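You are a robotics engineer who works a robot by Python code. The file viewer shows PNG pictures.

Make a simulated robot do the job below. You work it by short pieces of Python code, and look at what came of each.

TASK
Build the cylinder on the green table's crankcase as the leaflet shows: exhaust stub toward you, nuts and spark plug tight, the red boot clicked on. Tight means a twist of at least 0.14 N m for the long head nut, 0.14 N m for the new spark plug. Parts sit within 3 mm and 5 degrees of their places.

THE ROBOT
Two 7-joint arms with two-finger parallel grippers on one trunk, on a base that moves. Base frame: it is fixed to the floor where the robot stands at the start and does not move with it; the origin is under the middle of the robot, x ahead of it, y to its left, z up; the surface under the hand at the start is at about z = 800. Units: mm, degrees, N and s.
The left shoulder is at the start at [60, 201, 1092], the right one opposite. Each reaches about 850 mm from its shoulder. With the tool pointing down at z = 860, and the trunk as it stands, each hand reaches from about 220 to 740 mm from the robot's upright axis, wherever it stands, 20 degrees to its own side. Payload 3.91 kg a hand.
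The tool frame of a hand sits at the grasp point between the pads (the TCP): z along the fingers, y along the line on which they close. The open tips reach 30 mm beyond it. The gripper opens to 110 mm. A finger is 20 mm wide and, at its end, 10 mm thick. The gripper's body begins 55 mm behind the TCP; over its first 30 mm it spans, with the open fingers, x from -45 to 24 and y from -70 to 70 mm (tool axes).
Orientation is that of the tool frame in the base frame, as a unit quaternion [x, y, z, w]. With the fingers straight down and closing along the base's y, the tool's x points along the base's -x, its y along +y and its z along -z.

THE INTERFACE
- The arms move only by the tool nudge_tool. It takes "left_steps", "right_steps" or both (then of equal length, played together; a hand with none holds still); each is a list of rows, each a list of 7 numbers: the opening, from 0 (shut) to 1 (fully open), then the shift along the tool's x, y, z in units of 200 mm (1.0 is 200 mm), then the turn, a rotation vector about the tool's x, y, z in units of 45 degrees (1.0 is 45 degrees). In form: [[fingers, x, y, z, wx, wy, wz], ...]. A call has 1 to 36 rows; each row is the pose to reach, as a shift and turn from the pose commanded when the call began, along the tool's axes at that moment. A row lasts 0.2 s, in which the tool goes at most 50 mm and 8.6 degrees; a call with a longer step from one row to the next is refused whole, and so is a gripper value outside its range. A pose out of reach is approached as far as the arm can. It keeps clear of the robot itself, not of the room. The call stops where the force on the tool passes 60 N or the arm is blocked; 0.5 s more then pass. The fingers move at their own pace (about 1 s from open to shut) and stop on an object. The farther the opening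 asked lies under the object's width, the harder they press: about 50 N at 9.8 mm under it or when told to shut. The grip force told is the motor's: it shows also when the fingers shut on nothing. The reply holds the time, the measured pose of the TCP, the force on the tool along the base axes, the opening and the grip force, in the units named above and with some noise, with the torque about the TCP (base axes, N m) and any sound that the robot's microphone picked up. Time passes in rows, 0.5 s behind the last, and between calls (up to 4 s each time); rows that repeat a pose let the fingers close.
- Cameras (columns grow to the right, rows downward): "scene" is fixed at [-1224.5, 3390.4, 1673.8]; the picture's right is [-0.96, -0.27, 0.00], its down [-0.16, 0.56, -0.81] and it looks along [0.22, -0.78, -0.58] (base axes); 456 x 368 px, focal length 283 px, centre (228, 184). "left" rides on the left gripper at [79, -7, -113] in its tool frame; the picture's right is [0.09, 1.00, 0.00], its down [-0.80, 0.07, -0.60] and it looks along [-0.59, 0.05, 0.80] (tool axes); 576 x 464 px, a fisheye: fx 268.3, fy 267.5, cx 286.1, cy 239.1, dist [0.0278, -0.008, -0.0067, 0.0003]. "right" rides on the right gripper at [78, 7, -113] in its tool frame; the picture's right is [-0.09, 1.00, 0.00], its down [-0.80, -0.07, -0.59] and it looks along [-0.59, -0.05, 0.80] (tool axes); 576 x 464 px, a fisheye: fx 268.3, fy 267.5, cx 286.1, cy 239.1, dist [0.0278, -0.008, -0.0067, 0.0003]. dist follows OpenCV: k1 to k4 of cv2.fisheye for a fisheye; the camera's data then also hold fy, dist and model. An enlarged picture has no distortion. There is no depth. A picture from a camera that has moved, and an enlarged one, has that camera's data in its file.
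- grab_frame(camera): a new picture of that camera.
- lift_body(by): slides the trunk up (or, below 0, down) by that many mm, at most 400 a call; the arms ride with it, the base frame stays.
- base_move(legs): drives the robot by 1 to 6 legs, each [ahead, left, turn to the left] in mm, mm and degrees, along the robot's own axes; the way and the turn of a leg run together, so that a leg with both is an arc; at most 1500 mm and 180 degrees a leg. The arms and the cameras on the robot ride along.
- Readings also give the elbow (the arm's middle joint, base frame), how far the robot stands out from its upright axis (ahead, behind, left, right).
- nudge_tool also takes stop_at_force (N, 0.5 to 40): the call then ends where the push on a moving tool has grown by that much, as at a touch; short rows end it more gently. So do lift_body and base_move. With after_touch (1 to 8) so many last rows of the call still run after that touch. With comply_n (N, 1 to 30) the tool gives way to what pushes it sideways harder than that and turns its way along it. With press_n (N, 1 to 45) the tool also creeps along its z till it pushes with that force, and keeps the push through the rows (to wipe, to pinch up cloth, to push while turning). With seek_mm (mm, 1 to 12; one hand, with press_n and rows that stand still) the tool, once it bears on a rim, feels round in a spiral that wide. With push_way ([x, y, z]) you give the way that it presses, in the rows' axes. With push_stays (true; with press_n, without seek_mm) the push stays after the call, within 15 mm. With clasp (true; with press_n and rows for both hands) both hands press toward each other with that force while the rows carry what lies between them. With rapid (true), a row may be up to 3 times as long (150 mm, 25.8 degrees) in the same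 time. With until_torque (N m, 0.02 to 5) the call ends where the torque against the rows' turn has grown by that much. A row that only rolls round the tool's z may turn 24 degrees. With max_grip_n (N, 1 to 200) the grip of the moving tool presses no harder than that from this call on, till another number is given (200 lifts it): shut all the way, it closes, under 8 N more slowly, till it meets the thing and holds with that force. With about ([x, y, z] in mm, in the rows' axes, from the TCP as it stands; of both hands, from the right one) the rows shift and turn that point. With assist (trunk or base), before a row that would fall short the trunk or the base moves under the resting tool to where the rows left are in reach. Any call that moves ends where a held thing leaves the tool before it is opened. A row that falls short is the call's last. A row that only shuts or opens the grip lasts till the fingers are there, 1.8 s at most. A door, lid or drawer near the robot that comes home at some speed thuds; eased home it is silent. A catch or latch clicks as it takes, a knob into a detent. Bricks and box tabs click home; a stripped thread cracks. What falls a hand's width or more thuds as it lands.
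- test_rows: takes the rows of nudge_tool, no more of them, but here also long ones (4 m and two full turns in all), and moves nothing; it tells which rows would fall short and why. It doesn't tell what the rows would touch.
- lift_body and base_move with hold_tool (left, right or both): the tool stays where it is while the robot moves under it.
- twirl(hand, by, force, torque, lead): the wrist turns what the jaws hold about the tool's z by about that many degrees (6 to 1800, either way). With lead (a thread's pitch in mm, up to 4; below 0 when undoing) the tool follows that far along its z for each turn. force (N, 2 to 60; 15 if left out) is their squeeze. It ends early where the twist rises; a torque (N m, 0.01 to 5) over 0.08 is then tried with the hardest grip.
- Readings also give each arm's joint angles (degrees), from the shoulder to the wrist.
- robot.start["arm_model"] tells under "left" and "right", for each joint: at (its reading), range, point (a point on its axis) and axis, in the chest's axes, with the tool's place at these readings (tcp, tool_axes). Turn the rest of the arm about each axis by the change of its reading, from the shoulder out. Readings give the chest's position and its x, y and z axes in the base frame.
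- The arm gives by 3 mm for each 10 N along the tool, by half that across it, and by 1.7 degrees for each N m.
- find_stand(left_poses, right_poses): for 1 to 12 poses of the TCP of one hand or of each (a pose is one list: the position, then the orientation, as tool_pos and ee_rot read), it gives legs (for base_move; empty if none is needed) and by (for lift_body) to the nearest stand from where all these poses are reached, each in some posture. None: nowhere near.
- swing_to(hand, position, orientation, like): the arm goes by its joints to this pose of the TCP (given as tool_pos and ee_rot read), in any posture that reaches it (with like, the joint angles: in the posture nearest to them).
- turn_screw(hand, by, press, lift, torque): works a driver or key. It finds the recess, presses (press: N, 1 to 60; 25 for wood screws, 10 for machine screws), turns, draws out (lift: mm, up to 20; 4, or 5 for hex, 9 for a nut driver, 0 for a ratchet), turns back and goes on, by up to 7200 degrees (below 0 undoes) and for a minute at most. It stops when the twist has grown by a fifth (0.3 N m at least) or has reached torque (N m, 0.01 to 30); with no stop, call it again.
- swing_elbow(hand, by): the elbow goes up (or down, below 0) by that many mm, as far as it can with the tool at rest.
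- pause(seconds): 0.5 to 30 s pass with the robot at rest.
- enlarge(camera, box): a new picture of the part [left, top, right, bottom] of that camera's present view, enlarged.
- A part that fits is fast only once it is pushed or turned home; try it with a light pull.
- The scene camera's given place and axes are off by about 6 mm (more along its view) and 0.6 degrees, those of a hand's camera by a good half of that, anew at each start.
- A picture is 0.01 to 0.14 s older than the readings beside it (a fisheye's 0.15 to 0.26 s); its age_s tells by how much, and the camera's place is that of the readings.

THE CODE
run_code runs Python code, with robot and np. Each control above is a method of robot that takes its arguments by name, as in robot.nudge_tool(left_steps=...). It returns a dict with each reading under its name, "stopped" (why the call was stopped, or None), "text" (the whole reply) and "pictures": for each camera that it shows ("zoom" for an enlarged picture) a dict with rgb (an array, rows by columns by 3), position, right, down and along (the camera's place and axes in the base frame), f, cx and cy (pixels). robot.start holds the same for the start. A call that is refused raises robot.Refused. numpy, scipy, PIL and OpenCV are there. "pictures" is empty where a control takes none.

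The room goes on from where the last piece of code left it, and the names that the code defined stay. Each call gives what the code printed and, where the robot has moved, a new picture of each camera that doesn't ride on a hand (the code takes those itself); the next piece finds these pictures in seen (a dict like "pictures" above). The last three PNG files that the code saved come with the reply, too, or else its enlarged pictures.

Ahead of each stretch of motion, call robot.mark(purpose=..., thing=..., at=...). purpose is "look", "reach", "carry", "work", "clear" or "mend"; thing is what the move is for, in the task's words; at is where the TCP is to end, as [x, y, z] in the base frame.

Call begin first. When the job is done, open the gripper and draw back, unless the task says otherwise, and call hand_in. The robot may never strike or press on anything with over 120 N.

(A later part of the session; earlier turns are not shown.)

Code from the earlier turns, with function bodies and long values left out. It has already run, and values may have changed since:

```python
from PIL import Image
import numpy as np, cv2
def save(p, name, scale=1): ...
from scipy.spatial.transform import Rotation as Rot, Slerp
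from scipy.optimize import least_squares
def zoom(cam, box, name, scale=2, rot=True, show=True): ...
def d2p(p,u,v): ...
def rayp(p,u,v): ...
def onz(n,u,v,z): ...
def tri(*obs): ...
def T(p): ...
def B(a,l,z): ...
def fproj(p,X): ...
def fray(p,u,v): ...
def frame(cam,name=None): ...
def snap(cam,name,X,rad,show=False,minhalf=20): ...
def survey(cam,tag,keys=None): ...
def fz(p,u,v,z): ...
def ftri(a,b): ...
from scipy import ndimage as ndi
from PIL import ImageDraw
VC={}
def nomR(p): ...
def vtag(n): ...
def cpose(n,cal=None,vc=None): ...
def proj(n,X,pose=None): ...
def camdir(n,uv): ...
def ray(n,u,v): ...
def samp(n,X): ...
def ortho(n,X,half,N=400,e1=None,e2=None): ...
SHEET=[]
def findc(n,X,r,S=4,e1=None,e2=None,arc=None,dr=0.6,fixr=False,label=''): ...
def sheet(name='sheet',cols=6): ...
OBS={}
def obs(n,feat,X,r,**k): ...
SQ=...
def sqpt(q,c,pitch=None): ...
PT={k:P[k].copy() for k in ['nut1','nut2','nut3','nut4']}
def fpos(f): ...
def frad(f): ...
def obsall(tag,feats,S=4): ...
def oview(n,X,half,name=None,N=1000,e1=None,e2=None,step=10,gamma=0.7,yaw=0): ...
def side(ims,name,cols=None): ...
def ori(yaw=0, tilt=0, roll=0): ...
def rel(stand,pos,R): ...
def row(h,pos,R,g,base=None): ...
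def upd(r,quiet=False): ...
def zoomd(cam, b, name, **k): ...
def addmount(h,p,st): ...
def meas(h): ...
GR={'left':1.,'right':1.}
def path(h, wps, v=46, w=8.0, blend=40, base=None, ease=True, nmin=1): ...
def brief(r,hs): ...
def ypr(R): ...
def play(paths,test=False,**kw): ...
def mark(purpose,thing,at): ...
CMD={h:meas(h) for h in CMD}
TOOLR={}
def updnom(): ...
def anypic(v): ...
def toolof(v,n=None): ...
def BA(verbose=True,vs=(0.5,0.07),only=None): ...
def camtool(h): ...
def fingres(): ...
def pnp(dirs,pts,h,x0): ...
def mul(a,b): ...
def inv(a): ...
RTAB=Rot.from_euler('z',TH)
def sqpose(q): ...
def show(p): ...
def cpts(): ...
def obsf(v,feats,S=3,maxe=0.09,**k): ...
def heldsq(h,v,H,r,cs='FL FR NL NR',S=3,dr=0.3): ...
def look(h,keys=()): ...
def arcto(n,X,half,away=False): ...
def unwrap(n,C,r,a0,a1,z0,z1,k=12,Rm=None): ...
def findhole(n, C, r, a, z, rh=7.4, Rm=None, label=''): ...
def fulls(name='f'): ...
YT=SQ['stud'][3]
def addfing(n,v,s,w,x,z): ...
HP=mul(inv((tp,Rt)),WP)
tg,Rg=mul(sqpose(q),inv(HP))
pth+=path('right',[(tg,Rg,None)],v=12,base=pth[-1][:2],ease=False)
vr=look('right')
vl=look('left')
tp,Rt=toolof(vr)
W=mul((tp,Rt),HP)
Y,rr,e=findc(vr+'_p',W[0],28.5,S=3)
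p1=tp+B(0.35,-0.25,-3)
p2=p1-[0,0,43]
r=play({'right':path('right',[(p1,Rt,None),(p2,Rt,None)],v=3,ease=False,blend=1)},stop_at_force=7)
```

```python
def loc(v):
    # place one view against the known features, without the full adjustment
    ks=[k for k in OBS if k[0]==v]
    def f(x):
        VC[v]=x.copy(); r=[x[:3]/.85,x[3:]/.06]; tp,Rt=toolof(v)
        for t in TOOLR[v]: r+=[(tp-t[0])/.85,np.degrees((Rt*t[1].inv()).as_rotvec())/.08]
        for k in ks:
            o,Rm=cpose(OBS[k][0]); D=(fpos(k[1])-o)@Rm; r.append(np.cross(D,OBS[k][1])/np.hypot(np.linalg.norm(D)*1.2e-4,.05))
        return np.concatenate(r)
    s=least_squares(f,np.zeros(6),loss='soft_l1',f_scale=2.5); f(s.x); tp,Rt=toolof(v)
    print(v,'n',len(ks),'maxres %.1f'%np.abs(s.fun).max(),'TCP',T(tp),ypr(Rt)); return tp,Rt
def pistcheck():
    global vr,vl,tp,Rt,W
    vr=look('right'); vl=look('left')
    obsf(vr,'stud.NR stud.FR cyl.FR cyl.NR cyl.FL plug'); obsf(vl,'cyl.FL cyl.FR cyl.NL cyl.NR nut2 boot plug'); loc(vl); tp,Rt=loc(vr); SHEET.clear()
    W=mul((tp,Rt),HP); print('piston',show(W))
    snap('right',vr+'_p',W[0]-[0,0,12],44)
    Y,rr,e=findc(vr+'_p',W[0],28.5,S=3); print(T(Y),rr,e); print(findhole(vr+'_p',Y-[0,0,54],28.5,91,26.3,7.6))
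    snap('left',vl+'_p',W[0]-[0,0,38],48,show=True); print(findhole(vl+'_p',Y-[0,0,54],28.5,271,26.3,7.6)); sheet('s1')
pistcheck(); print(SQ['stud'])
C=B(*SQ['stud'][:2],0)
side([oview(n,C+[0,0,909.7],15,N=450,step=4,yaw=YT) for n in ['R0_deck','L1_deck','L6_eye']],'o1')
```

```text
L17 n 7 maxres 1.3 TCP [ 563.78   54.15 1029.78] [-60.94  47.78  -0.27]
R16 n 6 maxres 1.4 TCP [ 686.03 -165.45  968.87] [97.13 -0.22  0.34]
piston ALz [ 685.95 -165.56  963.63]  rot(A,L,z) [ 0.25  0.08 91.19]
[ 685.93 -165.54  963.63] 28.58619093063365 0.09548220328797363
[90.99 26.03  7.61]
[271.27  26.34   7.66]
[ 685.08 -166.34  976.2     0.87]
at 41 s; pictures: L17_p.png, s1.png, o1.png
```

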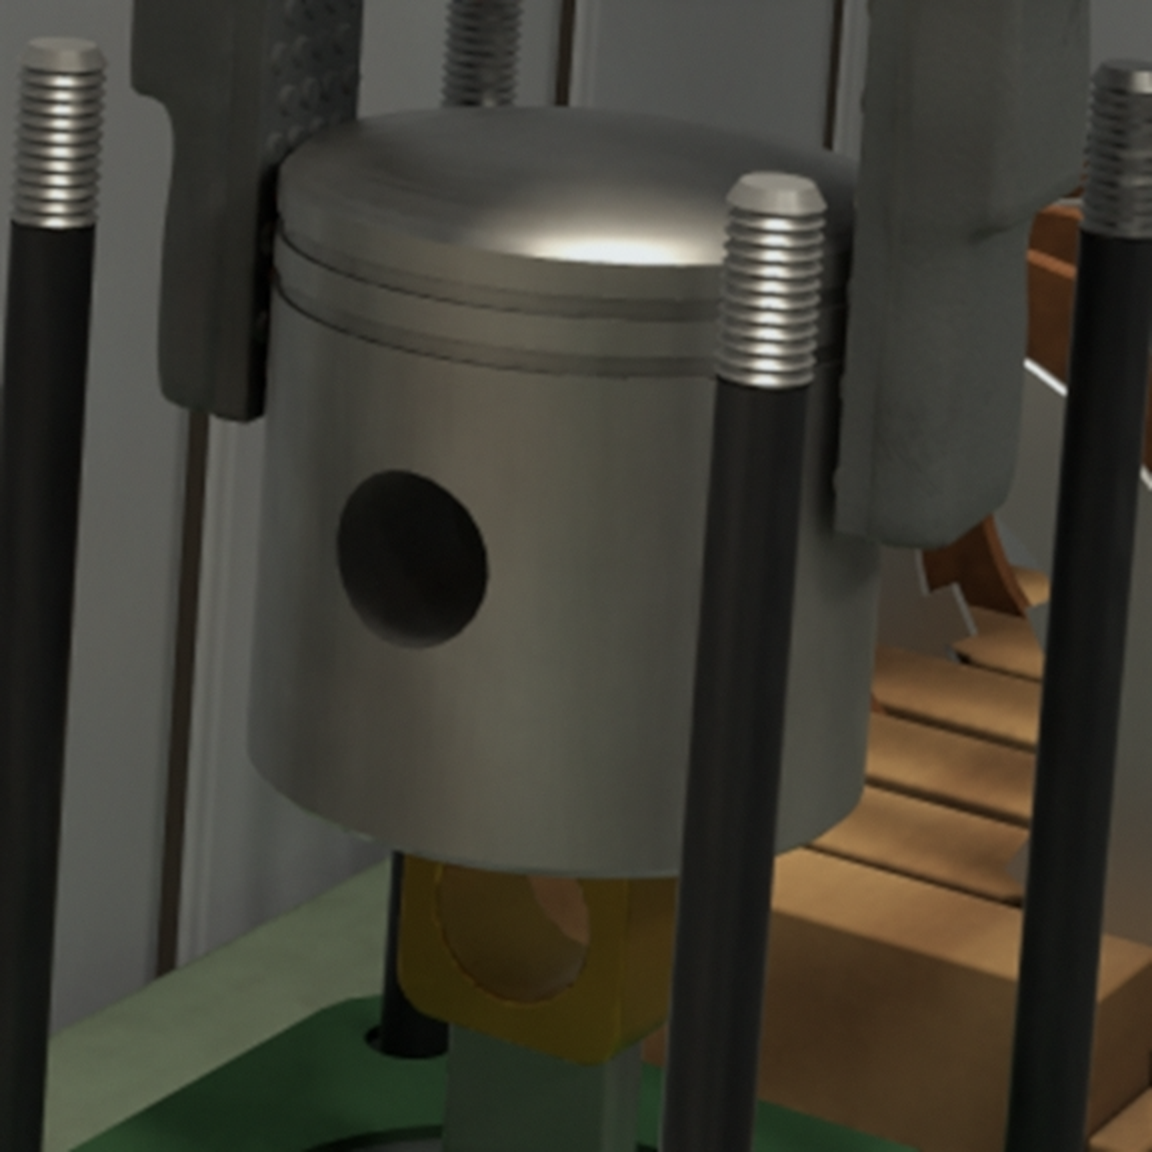

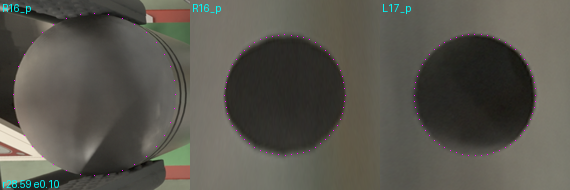

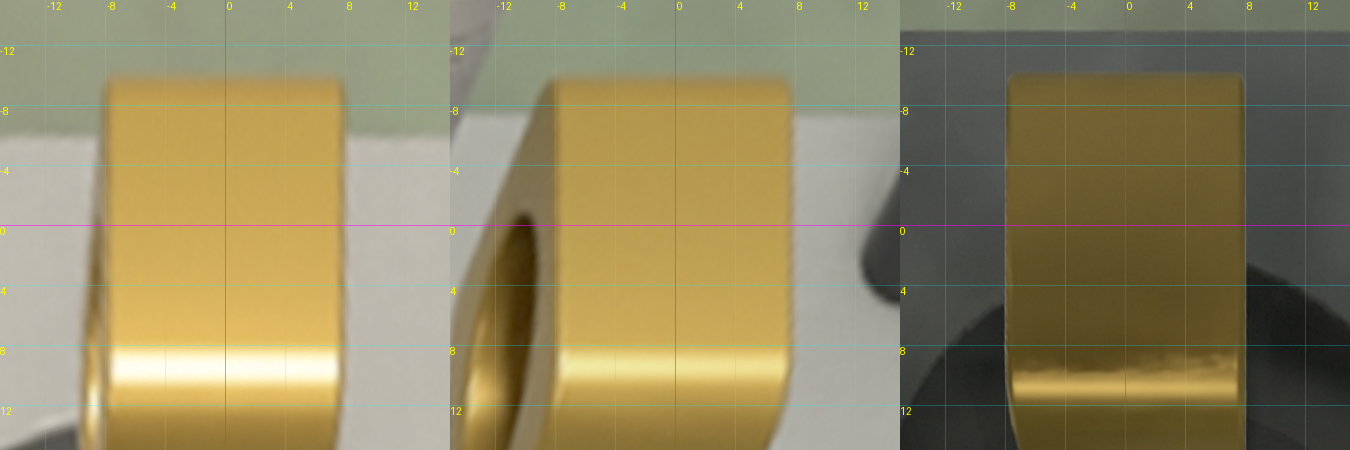

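```python
CMD['right']=(tp,Rt)
p1=tp+B(-0.8,-1.0,0.3); R1=Rot.from_rotvec(np.radians(RTAB.apply([-0.15,0,-0.2])))*Rt
pth=[(p1,R1,0.)]+[(p1-[0,0,d],R1,0.) for d in (0.5,1.5,3,5)]
pth+=path('right',[(np.r_[p1[:2],928.5],R1,None)],v=3,ease=False,base=pth[-1][:2])
r=play({'right':pth},stop_at_force=7)
```

```text
t 42.7 stopped: stopped in row 6 (right hand): the force on the tool changed by as much as was asked; the commanded pose now lies on the row's line, as far along as the tool got
  right T [ 684.76 -167.91  968.6 ] ypr [96.47 -0.14  0.39] F [ 0.09  0.04 -0.5 ] M [ 0.01 -0.04 -0.03] w 56.1 gf 32.2
  >> ["right joints allow a turn about the tool's z of: [280.0, -110.0]", 'stops so far: 1, the hardest at 63 N', "stopped in row 6 (right hand): the force on the tool changed by as much as was asked; the commanded pose now lies on the row's line, as far along as the tool got"]
at 43 s; pictures: scene
```

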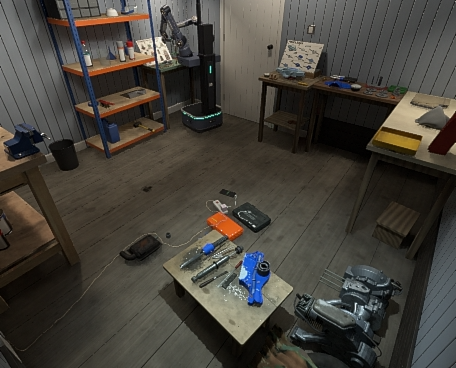

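```python
pistcheck(); print(SQ['stud'])
```

```text
dropped stud.FR 3.06 0.11
L19 n 7 maxres 1.4 TCP [ 563.83   54.09 1029.51] [-60.9   47.77  -0.3 ]
R18 n 5 maxres 2.1 TCP [ 685.24 -167.49  969.04] [96.64 -0.17  0.39]
piston ALz [ 685.15 -167.59  963.81]  rot(A,L,z) [ 0.33  0.1  90.7 ]
[ 685.12 -167.55  963.81] 28.624763884828578 0.09113002395580594
[90.43 25.99  7.6 ]
[270.97  26.15   7.65]
[ 685.08 -166.34  976.2     0.87]
at 43 s; pictures: L19_p.png, s1.png
```

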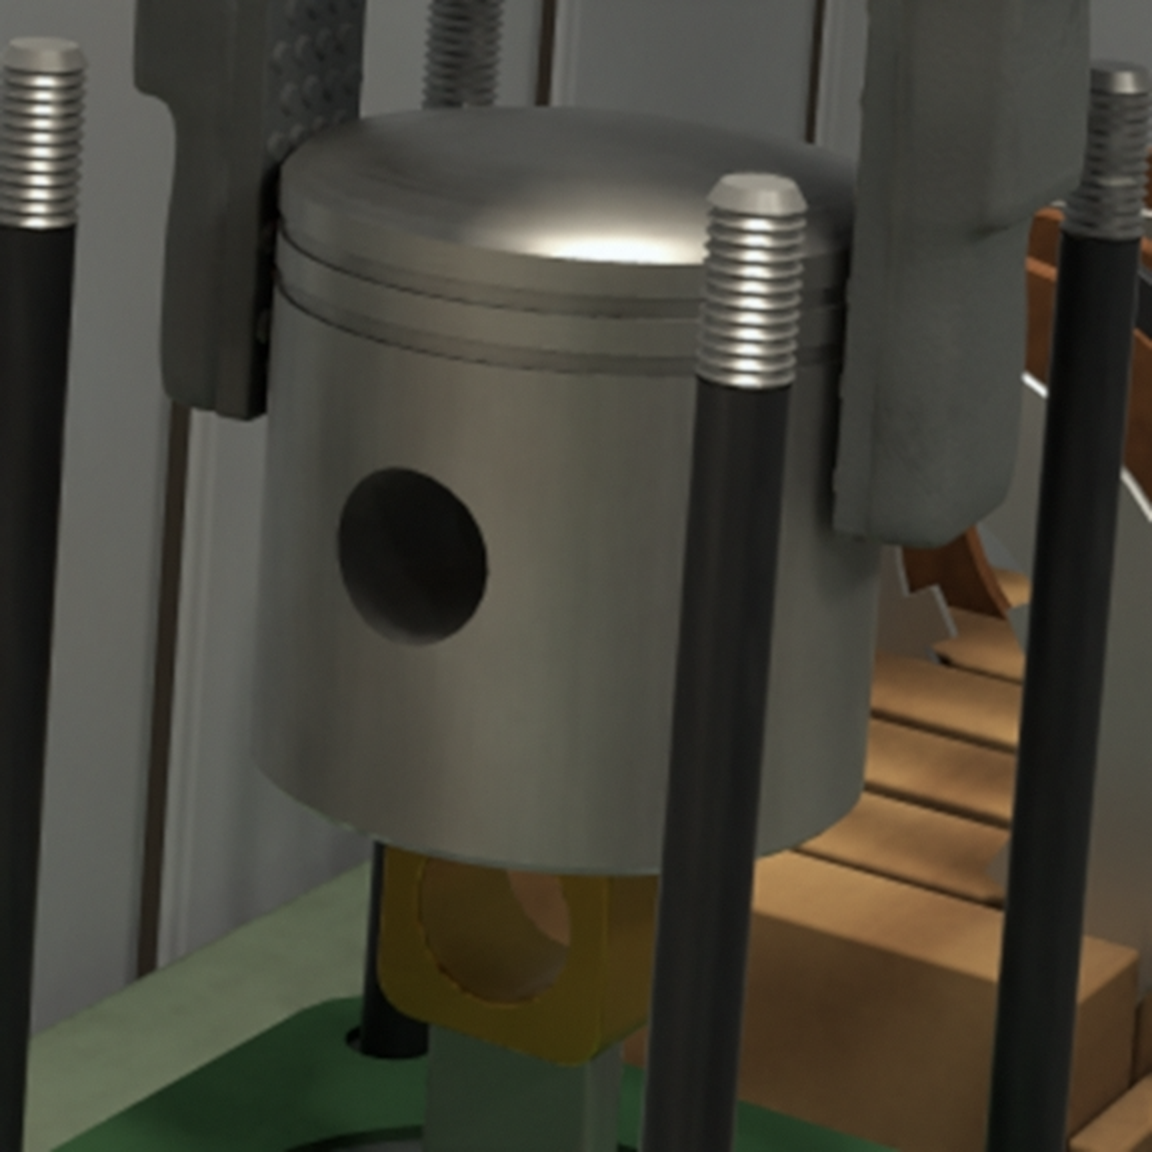

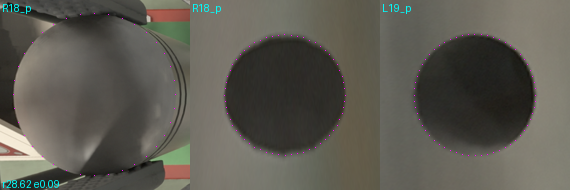

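```python
CMD['right']=(tp,Rt)
mark('work','piston',B(685.1,-166.3,931))
r=play({'right':[(tp,Rt,0.)]*2},press_n=8,seek_mm=3)
```

```text
t 47.4 stopped: stopped in row 2 (right hand): it sank and bears again, or is held from two sides; the commanded pose is now the measured one
  right T [ 684.52 -166.5   931.2 ] ypr [96.57 -0.48  0.51] F [-0.07  0.19  0.6 ] M [0.04 0.01 0.  ] w 56.1 gf 32.5
  >> ["right joints allow a turn about the tool's z of: [280.0, -110.0]", 'the right tool went since the first touch: [1.4, 0.9, -38.0]', 'stops so far: 1, the hardest at 63 N', 'stopped in row 2 (right hand): it sank and bears again, or is held from two sides; the commanded pose is now the measured one']
at 47 s; pictures: scene
```

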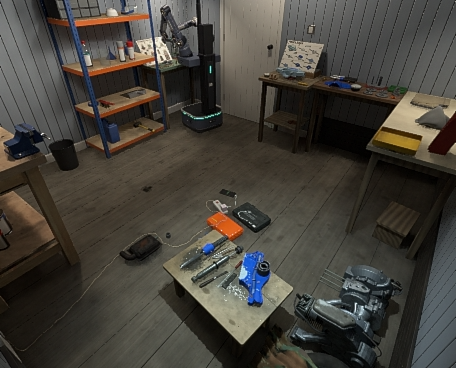

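```python
pistcheck(); print(SQ['stud'])
print('plate top',T(tri(('L8_case',780,186),('r_rack',388,330))[0]))
snap('left',vl+'_g',tp+[0,0,50],95,show=True)
```

```text
dropped cyl.FL 4.7 0.28
L21 n 7 maxres 1.0 TCP [ 563.71   54.09 1029.82] [-60.94  47.76  -0.27]
R20 n 5 maxres 1.8 TCP [ 685.54 -165.9   930.87] [96.61 -0.44  0.51]
piston ALz [ 685.44 -166.03  925.64]  rot(A,L,z) [ 0.18  0.39 90.66]
[ 685.3  -166.1   925.64] 28.60646753924533 0.1279409072021025
[90.55 26.02  7.68]
[270.9   26.07   7.64]
[ 685.08 -166.34  976.2     0.87]
plate top [ 738.09 -337.01  907.48]
at 47 s; pictures: L21_p.png, s1.png, L21_g.png
```

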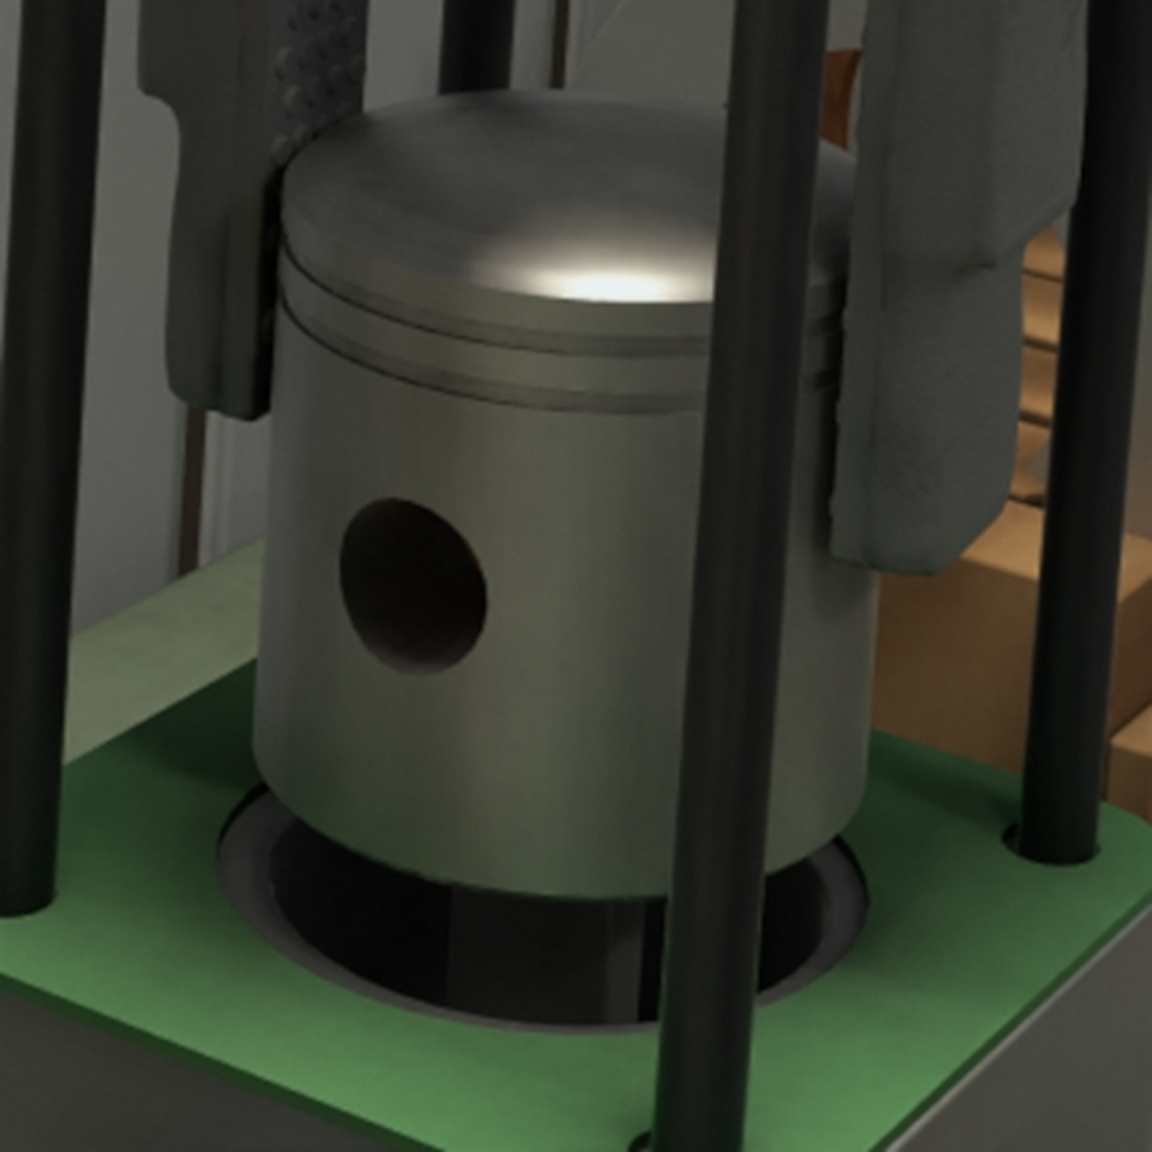

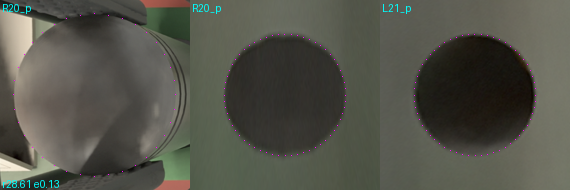

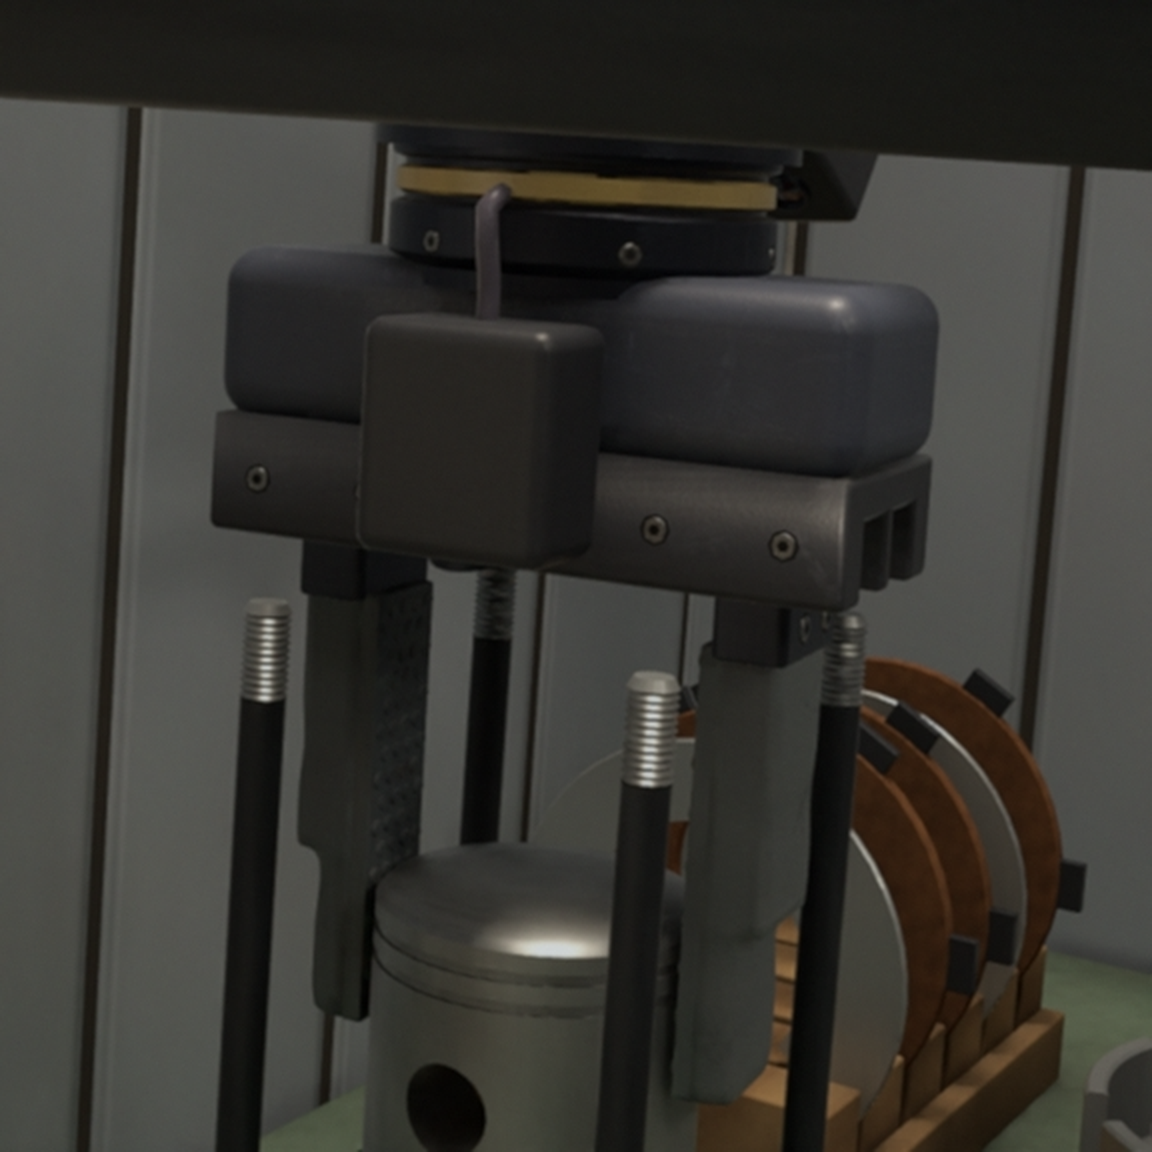

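```python
CMD['right']=(tp,Rt); GR['right']=84/110
TIP=np.array([10,0,30.])
Rp=ori(60,45); Gp=PT['pin']-[0,0,17]-Rp.apply(TIP); print(T(Gp))
pth=[(tp,Rt,84/110)]*2+path('right',[(np.r_[tp[:2],1050],Rt,None),(B(480,-120,1010),ori(72,30),55),(Gp+[0,0,40],Rp,45)],v=36,blend=35)
play({'right':pth},test=True)
mark('reach','piston pin',Gp)
r=play({'right':pth}); print(T(r['right_elbow']),r['right_joint angles'])
```

```text
[418.42  10.01 863.14]
19 rows: every row is in reach
t 52.3 stopped: None
  right T [419.18   9.73 903.5 ] ypr [59.83 44.92  0.15] F [-0.67  0.59 -0.6 ] M [ 0.02 -0.   -0.01] w 46.3 gf 0.1
  >> ["right joints allow a turn about the tool's z of: [320.0, -220.0]", 'stops so far: 1, the hardest at 63 N']
[ 364.44 -211.16 1345.3 ] [-36.5, 51.4, 2.9, 136.3, -15.0, -33.0, -22.8]
at 52 s; pictures: scene
```

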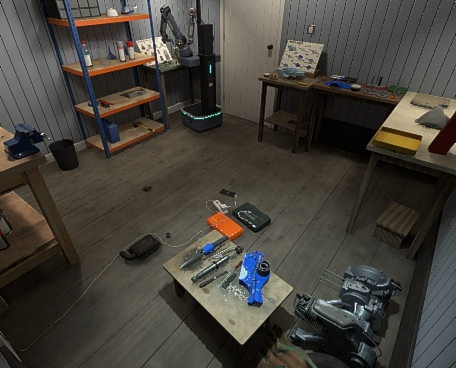

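```python
vr=look('right'); vl=look('left'); fulls()
obsf(vr,'pin nut4 nut3 boot head.NR'); obsf(vl,'cyl.FL cyl.FR cyl.NL cyl.NR nut2 boot'); loc(vl); tp,Rt=loc(vr)
snap('left',vl+'_p',W[0]-[0,0,28],42); print(findhole(vl+'_p',B(685.1,-166.3,871.7),28.5,271,26.1,7.6)); sheet('s1')
```

```text
L23 n 6 maxres 1.3 TCP [ 563.46   54.47 1029.89] [-60.95  47.78  -0.26]
R22 n 5 maxres 3.2 TCP [419.     8.88 903.8 ] [60.06 44.7   0.03]
[269.44  25.85   7.71]
at 52 s; pictures: f.png, s1.png
```

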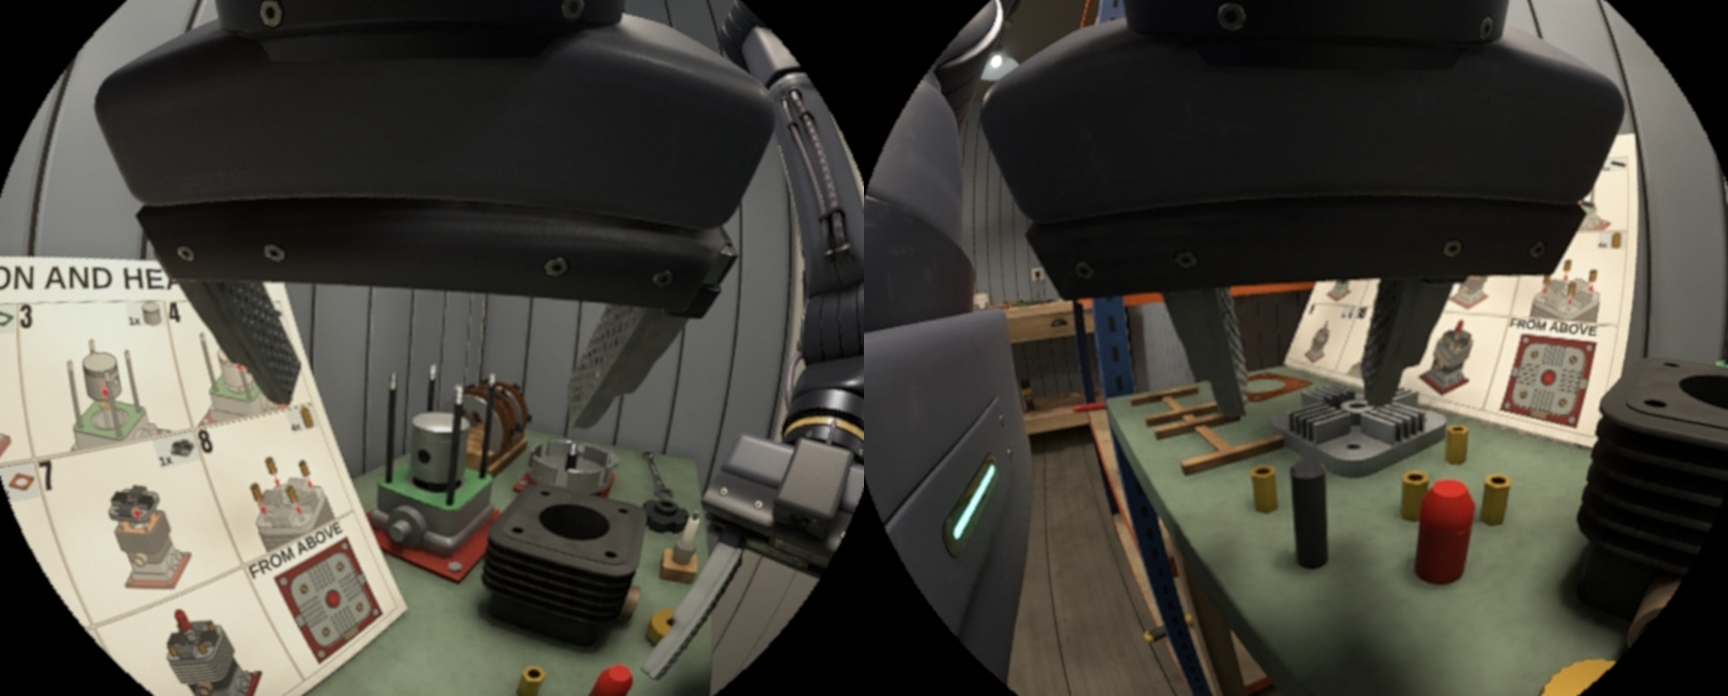

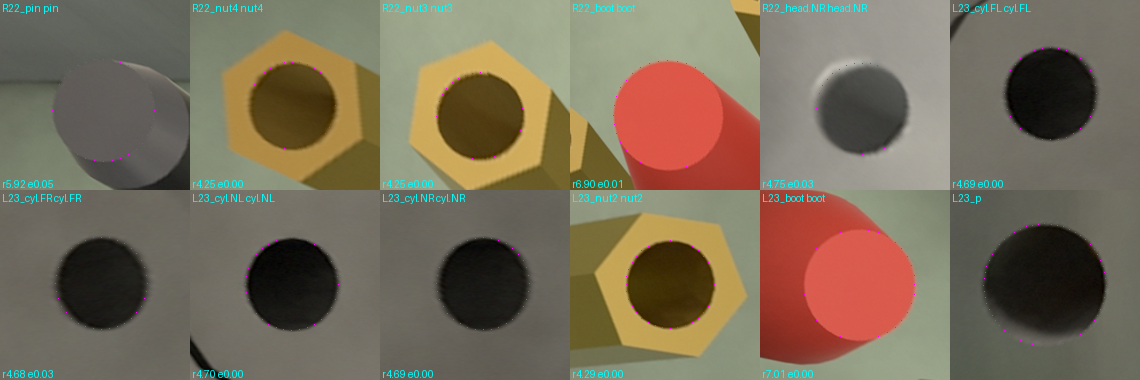

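```python
del OBS[(vr,'head.NR')]
for k in ('boot','head'): snap('right',vr+'_'+k+'S',(PT['boot']-[0,0,22]) if k=='boot' else fpos('head.C'),30 if k=='boot' else 75)
CMD['right']=(tp,Rt)
r=play({'right':path('right',[(Gp,Rp,38)],v=5,ease=False)},stop_at_force=6)
if not r['stopped']: r=play({'right':[(Gp,Rp,0.)]},max_grip_n=48)
```

```text
t 54.7 stopped: None
  right T [416.66  11.42 861.6 ] ypr [59.79 45.28  0.05] F [-0.02  0.32  0.6 ] M [ 0.02 -0.01  0.01] w 37.4 gf 0.0
  >> ["right joints allow a turn about the tool's z of: [10.0, -190.0]", 'stops so far: 1, the hardest at 63 N']
t 55.5 stopped: None
  right T [417.02  11.34 861.2 ] ypr [59.91 45.16  0.04] F [ 0.78 -0.87 -0.5 ] M [-0.01  0.02  0.03] w 14.1 gf 49.9
  >> ["right joints allow a turn about the tool's z of: [10.0, -190.0]", 'stops so far: 1, the hardest at 63 N']
at 56 s; pictures: scene, 464_zoom.png, 465_zoom.png
```

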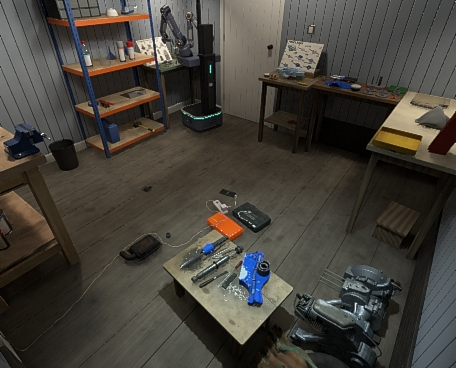

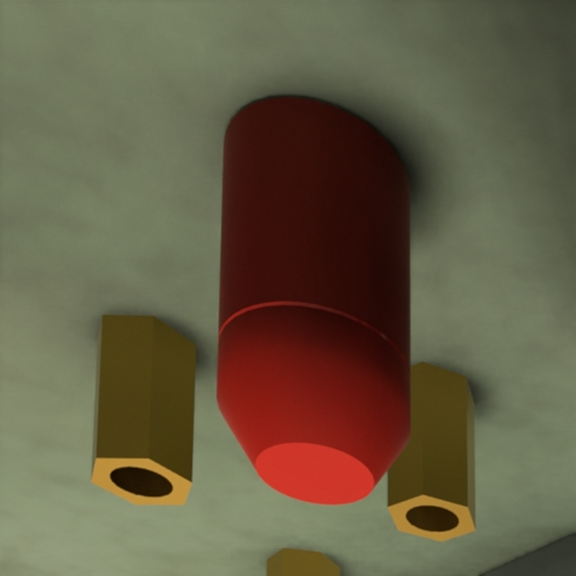

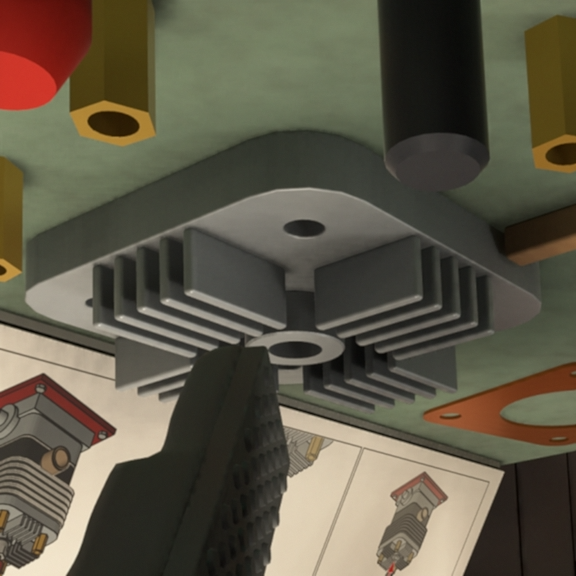

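```python
vr=look('right'); obsf(vr,'nut4 nut3 boot nut1'); tp,Rt=loc(vr)
snap('right',vr+'_pn',PT['pin']-[0,0,26],36,show=True)
def silh(n,P0,P1,r,t0,t1,S=2.5):
    # sideways offsets of a cylinder's outline at P0 and P1, and its apparent radius
    o=cpose(n)[0]; Lg=np.linalg.norm(P1-P0); d=(P1-P0)/Lg; e=np.cross(d,P0-o); dist=np.linalg.norm(e); e/=dist; w=np.cross(d,e); w*=np.sign(w@(o-P0))
    t=np.linspace(t0,t1,40); s=np.linspace(-S,S,101); out=[]
    for sg in (-1,1):
        c=sg*r*np.sqrt(1-(r/dist)**2)*e+r*r/dist*w
        G=np.linalg.norm(ndi.gaussian_filter1d(samp(n,P0+t[:,None,None]*d+c+s[None,:,None]*e),0.15/(S/50),axis=1,order=1),axis=2); y=s[G.argmax(1)]
        out.append(least_squares(lambda x:x[0]+(x[1]-x[0])*t/Lg-y,[np.median(y)]*2,loss='cauchy',f_scale=.08).x)
    m=(out[0]+out[1])/2; rr=r+np.mean(out[1]-out[0])/2
    g=np.linspace(-1,1,190)*(Lg/2+5); im=samp(n,(P0+P1)/2+g[:,None,None]*d+g[None,:,None]*e); t_=Image.fromarray((255*(np.clip(im,0,255)/255)**.6).astype(np.uint8)); D=ImageDraw.Draw(t_); k=95/(Lg/2+5)
    for sg,x in zip((-1,1),out):
        for tt in t[::3]: D.point([(95+k*(sg*r+x[0]+(x[1]-x[0])*tt/Lg),95+k*(tt-Lg/2))],fill=(255,0,255))
    SHEET.append(t_); return m,e,rr
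P0=PT['pin'].copy(); P1=P0-[0,0,52]
m,e,rr=silh(vr+'_pn',P0,P1,7,20,48,S=3.5); print(m,T(e),rr); sheet('s1')
PINH=[Rt.inv().apply(P+mm*e-tp) for P,mm in zip((P0,P1),m)]; print(PINH)
def pinpose(tipworld,axis):
    d=PINH[1]-PINH[0]; d/=np.linalg.norm(d)
    Rg=Rot.align_vectors([axis,ori(YT-90,-45).apply([0,1,0])],[d,[0,1,0]],weights=[1000,1])[0]
    return tipworld-Rg.apply(PINH[1]),Rg
YT=SQ['stud'][3]; RC=RTAB*Rot.from_euler('z',YT,degrees=True); eA,eL=RC.apply([1,0,0]),RC.apply([0,1,0])
EYE=B(*SQ['stud'][:2],897.7)
tg,Rg=pinpose(EYE-eL*(28.6+9),eL); print(T(tg),ypr(Rg))
CMD['right']=(tp,Rt)
pth=path('right',[(tp+B(0,-12,85),None,None),(B(480,-170,990),ori(10,15),None),(B(600,-275,975),ori(-55,-25),None),(tg-eL*14+[0,0,25],Rg,None),(tg,Rg,None)],v=40,blend=40)
play({'right':pth},test=True)
for p,R_,g in pth[::2]: print('TCP',T(p).round(),'pin end',T(p+R_.apply(PINH[1])).round(),'cam',T(p+R_.apply([100,8,-115])).round(),'wrist',T(p+R_.apply([0,0,-205])).round())
```

```text
dropped nut4 4.21 0.09
R24 n 3 maxres 1.4 TCP [417.43  11.76 861.58] [59.88 45.11  0.06]
[-1.73 -2.05] [ 0.83 -0.56  0.  ] 7.4271397019589385
[array([-2.46,  0.01, 16.24]), array([34.37,  0.29, 52.96])]
[ 686.64 -265.66  910.94] [-88.82 -44.91  -0.  ]
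27 rows: every row is in reach
TCP [417.  10. 877.] pin end [424.  21. 815.] cam [ 334. -118.  887.] wrist [ 345. -116. 1022.]
TCP [420.  -5. 938.] pin end [426.   7. 877.] cam [ 336. -132.  949.] wrist [ 347. -130. 1083.]
TCP [434. -46. 958.] pin end [435. -41. 895.] cam [ 327. -150.  990.] wrist [ 355. -141. 1122.]
TCP [451. -92. 970.] pin end [445. -92. 907.] cam [ 329. -166. 1023.] wrist [ 374. -155. 1150.]
TCP [ 468. -138.  982.] pin end [ 455. -140.  920.] cam [ 340. -177. 1055.] wrist [ 403. -168. 1174.]
TCP [ 488. -176.  989.] pin end [ 466. -177.  930.] cam [ 365. -183. 1079.] wrist [ 444. -186. 1189.]
TCP [ 513. -199.  986.] pin end [ 484. -190.  931.] cam [ 405. -185. 1093.] wrist [ 495. -213. 1190.]
TCP [ 538. -221.  983.] pin end [ 504. -202.  933.] cam [ 451. -192. 1105.] wrist [ 544. -245. 1186.]
TCP [ 563. -242.  980.] pin end [ 528. -213.  936.] cam [ 502. -204. 1114.] wrist [ 590. -283. 1179.]
TCP [ 588. -264.  977.] pin end [ 555. -225.  940.] cam [ 556. -224. 1120.] wrist [ 632. -325. 1167.]
TCP [ 618. -276.  967.] pin end [ 592. -226.  937.] cam [ 608. -245. 1116.] wrist [ 662. -365. 1146.]
TCP [ 652. -278.  951.] pin end [ 638. -220.  930.] cam [ 654. -267. 1104.] wrist [ 680. -398. 1115.]
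TCP [ 684. -279.  936.] pin end [ 682. -217.  922.] cam [ 692. -288. 1088.] wrist [ 689. -422. 1082.]
TCP [ 687. -266.  911.] pin end [ 686. -204.  898.] cam [ 695. -276. 1063.] wrist [ 690. -410. 1056.]
at 56 s; pictures: scene, R24_pn.png, s1.png
```

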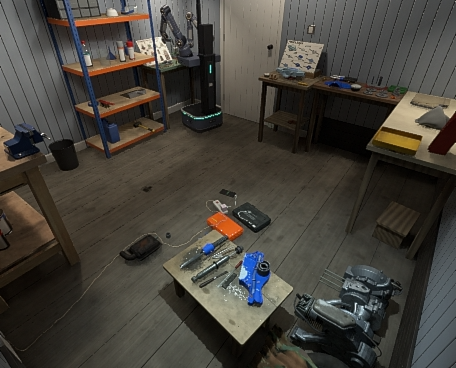

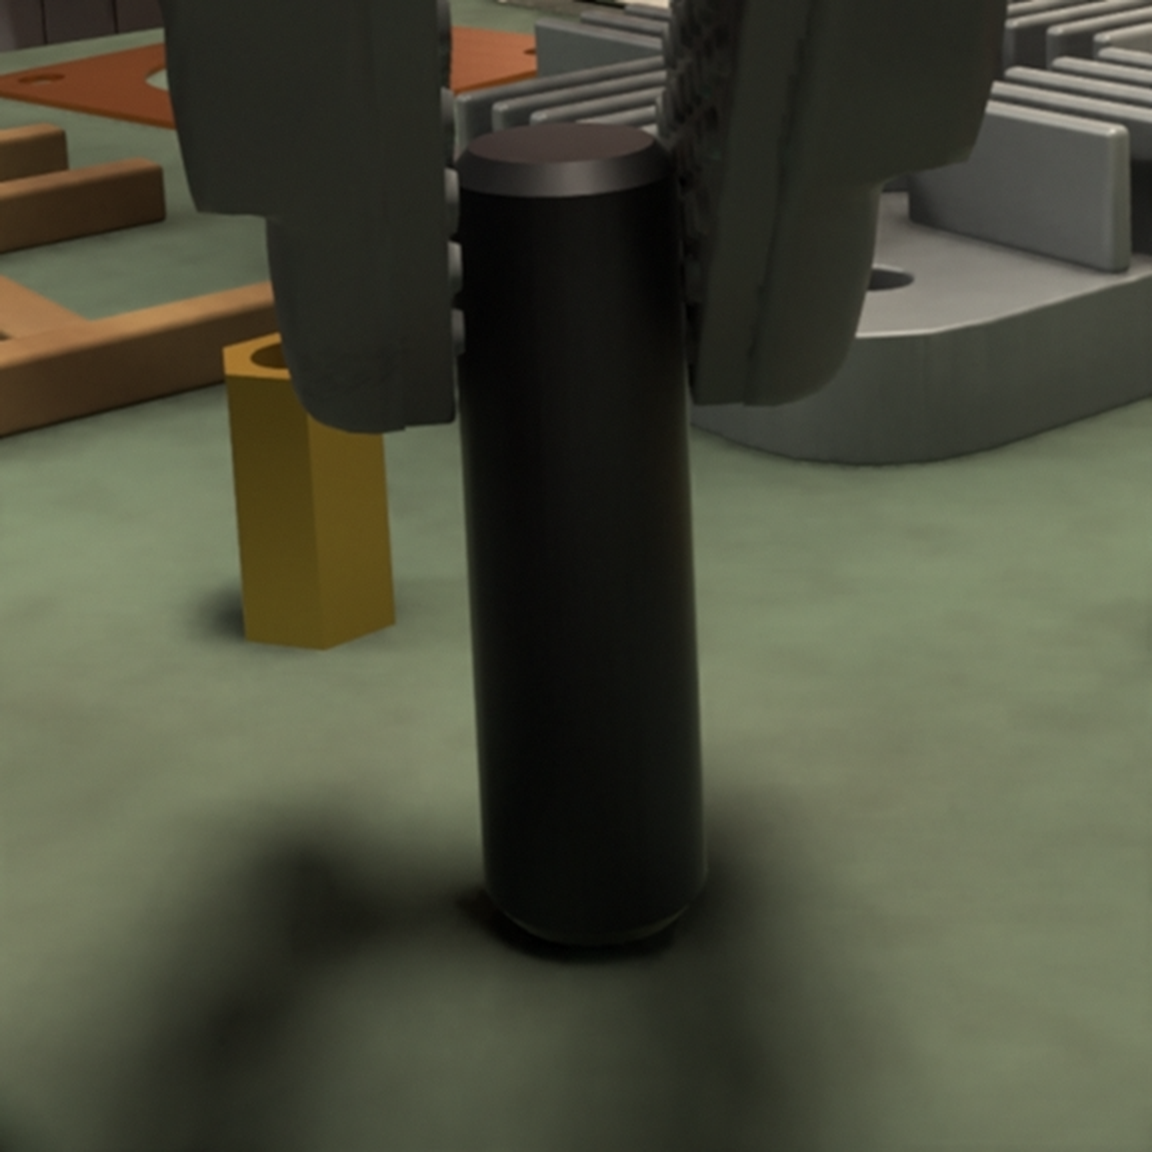

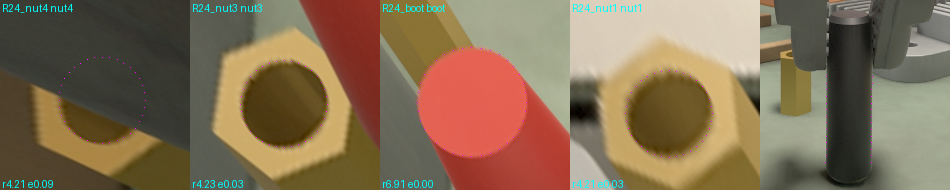

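```python
PINH[0][1]=0.1; PINH[1][1]=0.2
tg,Rg=pinpose(EYE-eL*(28.6+7),eL); print(T(tg),ypr(Rg))
pth=path('right',[(tp+B(0,-12,95),None,None),(B(480,-180,1000),ori(10,15),None),(B(600,-295,985),ori(-55,-25),None),(tg-eL*36+[0,0,40],Rg,None)],v=40,blend=40)
pth+=path('right',[(tg-eL*8+[0,0,4],Rg,None),(tg,Rg,None)],v=14,base=pth[-1][:2],blend=6)
play({'right':pth},test=True)
mark('carry','piston pin',tg)
r=play({'right':pth}); print(T(r['right_elbow']),r['right_joint angles'])
```

```text
[ 686.48 -263.66  910.94] [-89.02 -44.91   0.  ]
33 rows: every row is in reach
t 62.5 stopped: None
  right T [ 685.48 -263.93  911.3 ] ypr [-88.94 -45.02   0.32] F [-1.52  0.03 -0.7 ] M [-0.03 -0.    0.  ] w 13.6 gf 49.8
  >> ["right joints allow a turn about the tool's z of: [120.0, -260.0]", 'stops so far: 1, the hardest at 63 N']
[ 441.2  -310.65 1222.8 ] [-8.0, 68.0, -30.7, 56.5, 51.1, 81.3, 51.5]
at 62 s; pictures: scene
```

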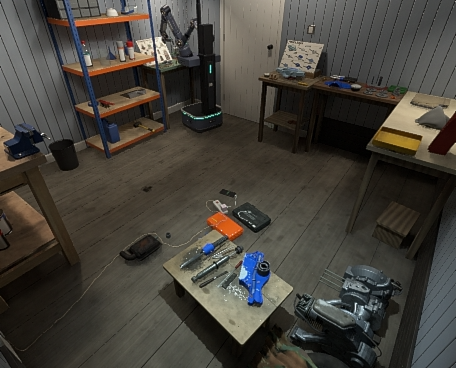

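```python
vr=look('right'); vl=look('left'); fulls()
obsf(vr,'stud.NR stud.FR stud.NL stud.FL cyl.FR cyl.NR cyl.FL cyl.NL plug'); obsf(vl,'cyl.FL cyl.FR cyl.NL cyl.NR nut2 boot plug'); BA(only=['stud']); tp,Rt=toolof(vr); print(T(tp),ypr(Rt))
PW=[tp+Rt.apply(p) for p in PINH]; print('pin',T(PW[0]),T(PW[1]))
snap('right',vr+'_pn',PW[1]-eL*12,42,show=True)
m,e,rr=silh(vr+'_pn',*PW,7.4,20,48); print(m,T(e),rr)
X=B(*SQ['stud'][:2],SQ['stud'][2]-50.55); snap('right',vr+'_p',X,40)
Y,rr,e=findc(vr+'_p',X,28.5,S=3); print('piston',T(Y),rr,e); hq=findhole(vr+'_pn',Y-[0,0,54],28.5,91,26.1,7.6); print(hq); sheet('s1')
```

```text
out of view stud.NL
out of view stud.FL
rms 0.041 worst [(('R1', 'head.FR'), 0.14), (('R1', 'nut2'), 0.12), (('R1', 'nut3'), 0.11)] pitch 71.00 +-0.04
calL [-2.13  2.86  4.26 -0.03  0.12  0.05] [0.11 0.22 0.26 0.02 0.03 0.02]
calR [ 2.19  0.21 -0.19  0.04  0.32 -0.55] [0.09 0.22 0.28 0.02 0.02 0.02]
view corr rms [0.65 0.79 0.72 0.05 0.04 0.04]
stud [ 685.01 -166.4   976.7     0.84] [0.17 0.16 0.27 0.03]
[ 686.5  -264.88  912.  ] [-89.06 -45.03   0.2 ]
pin [ 686.5  -255.12  898.78] [ 685.88 -203.12  898.89]
[0.23 0.07] [-1.   -0.01  0.06] 7.354091538354118
piston [ 685.43 -165.96  926.15] 28.551562030792955 0.03443924034306356
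[90.6  25.94  7.68]
at 62 s; pictures: f.png, R25_pn.png, s1.png
```

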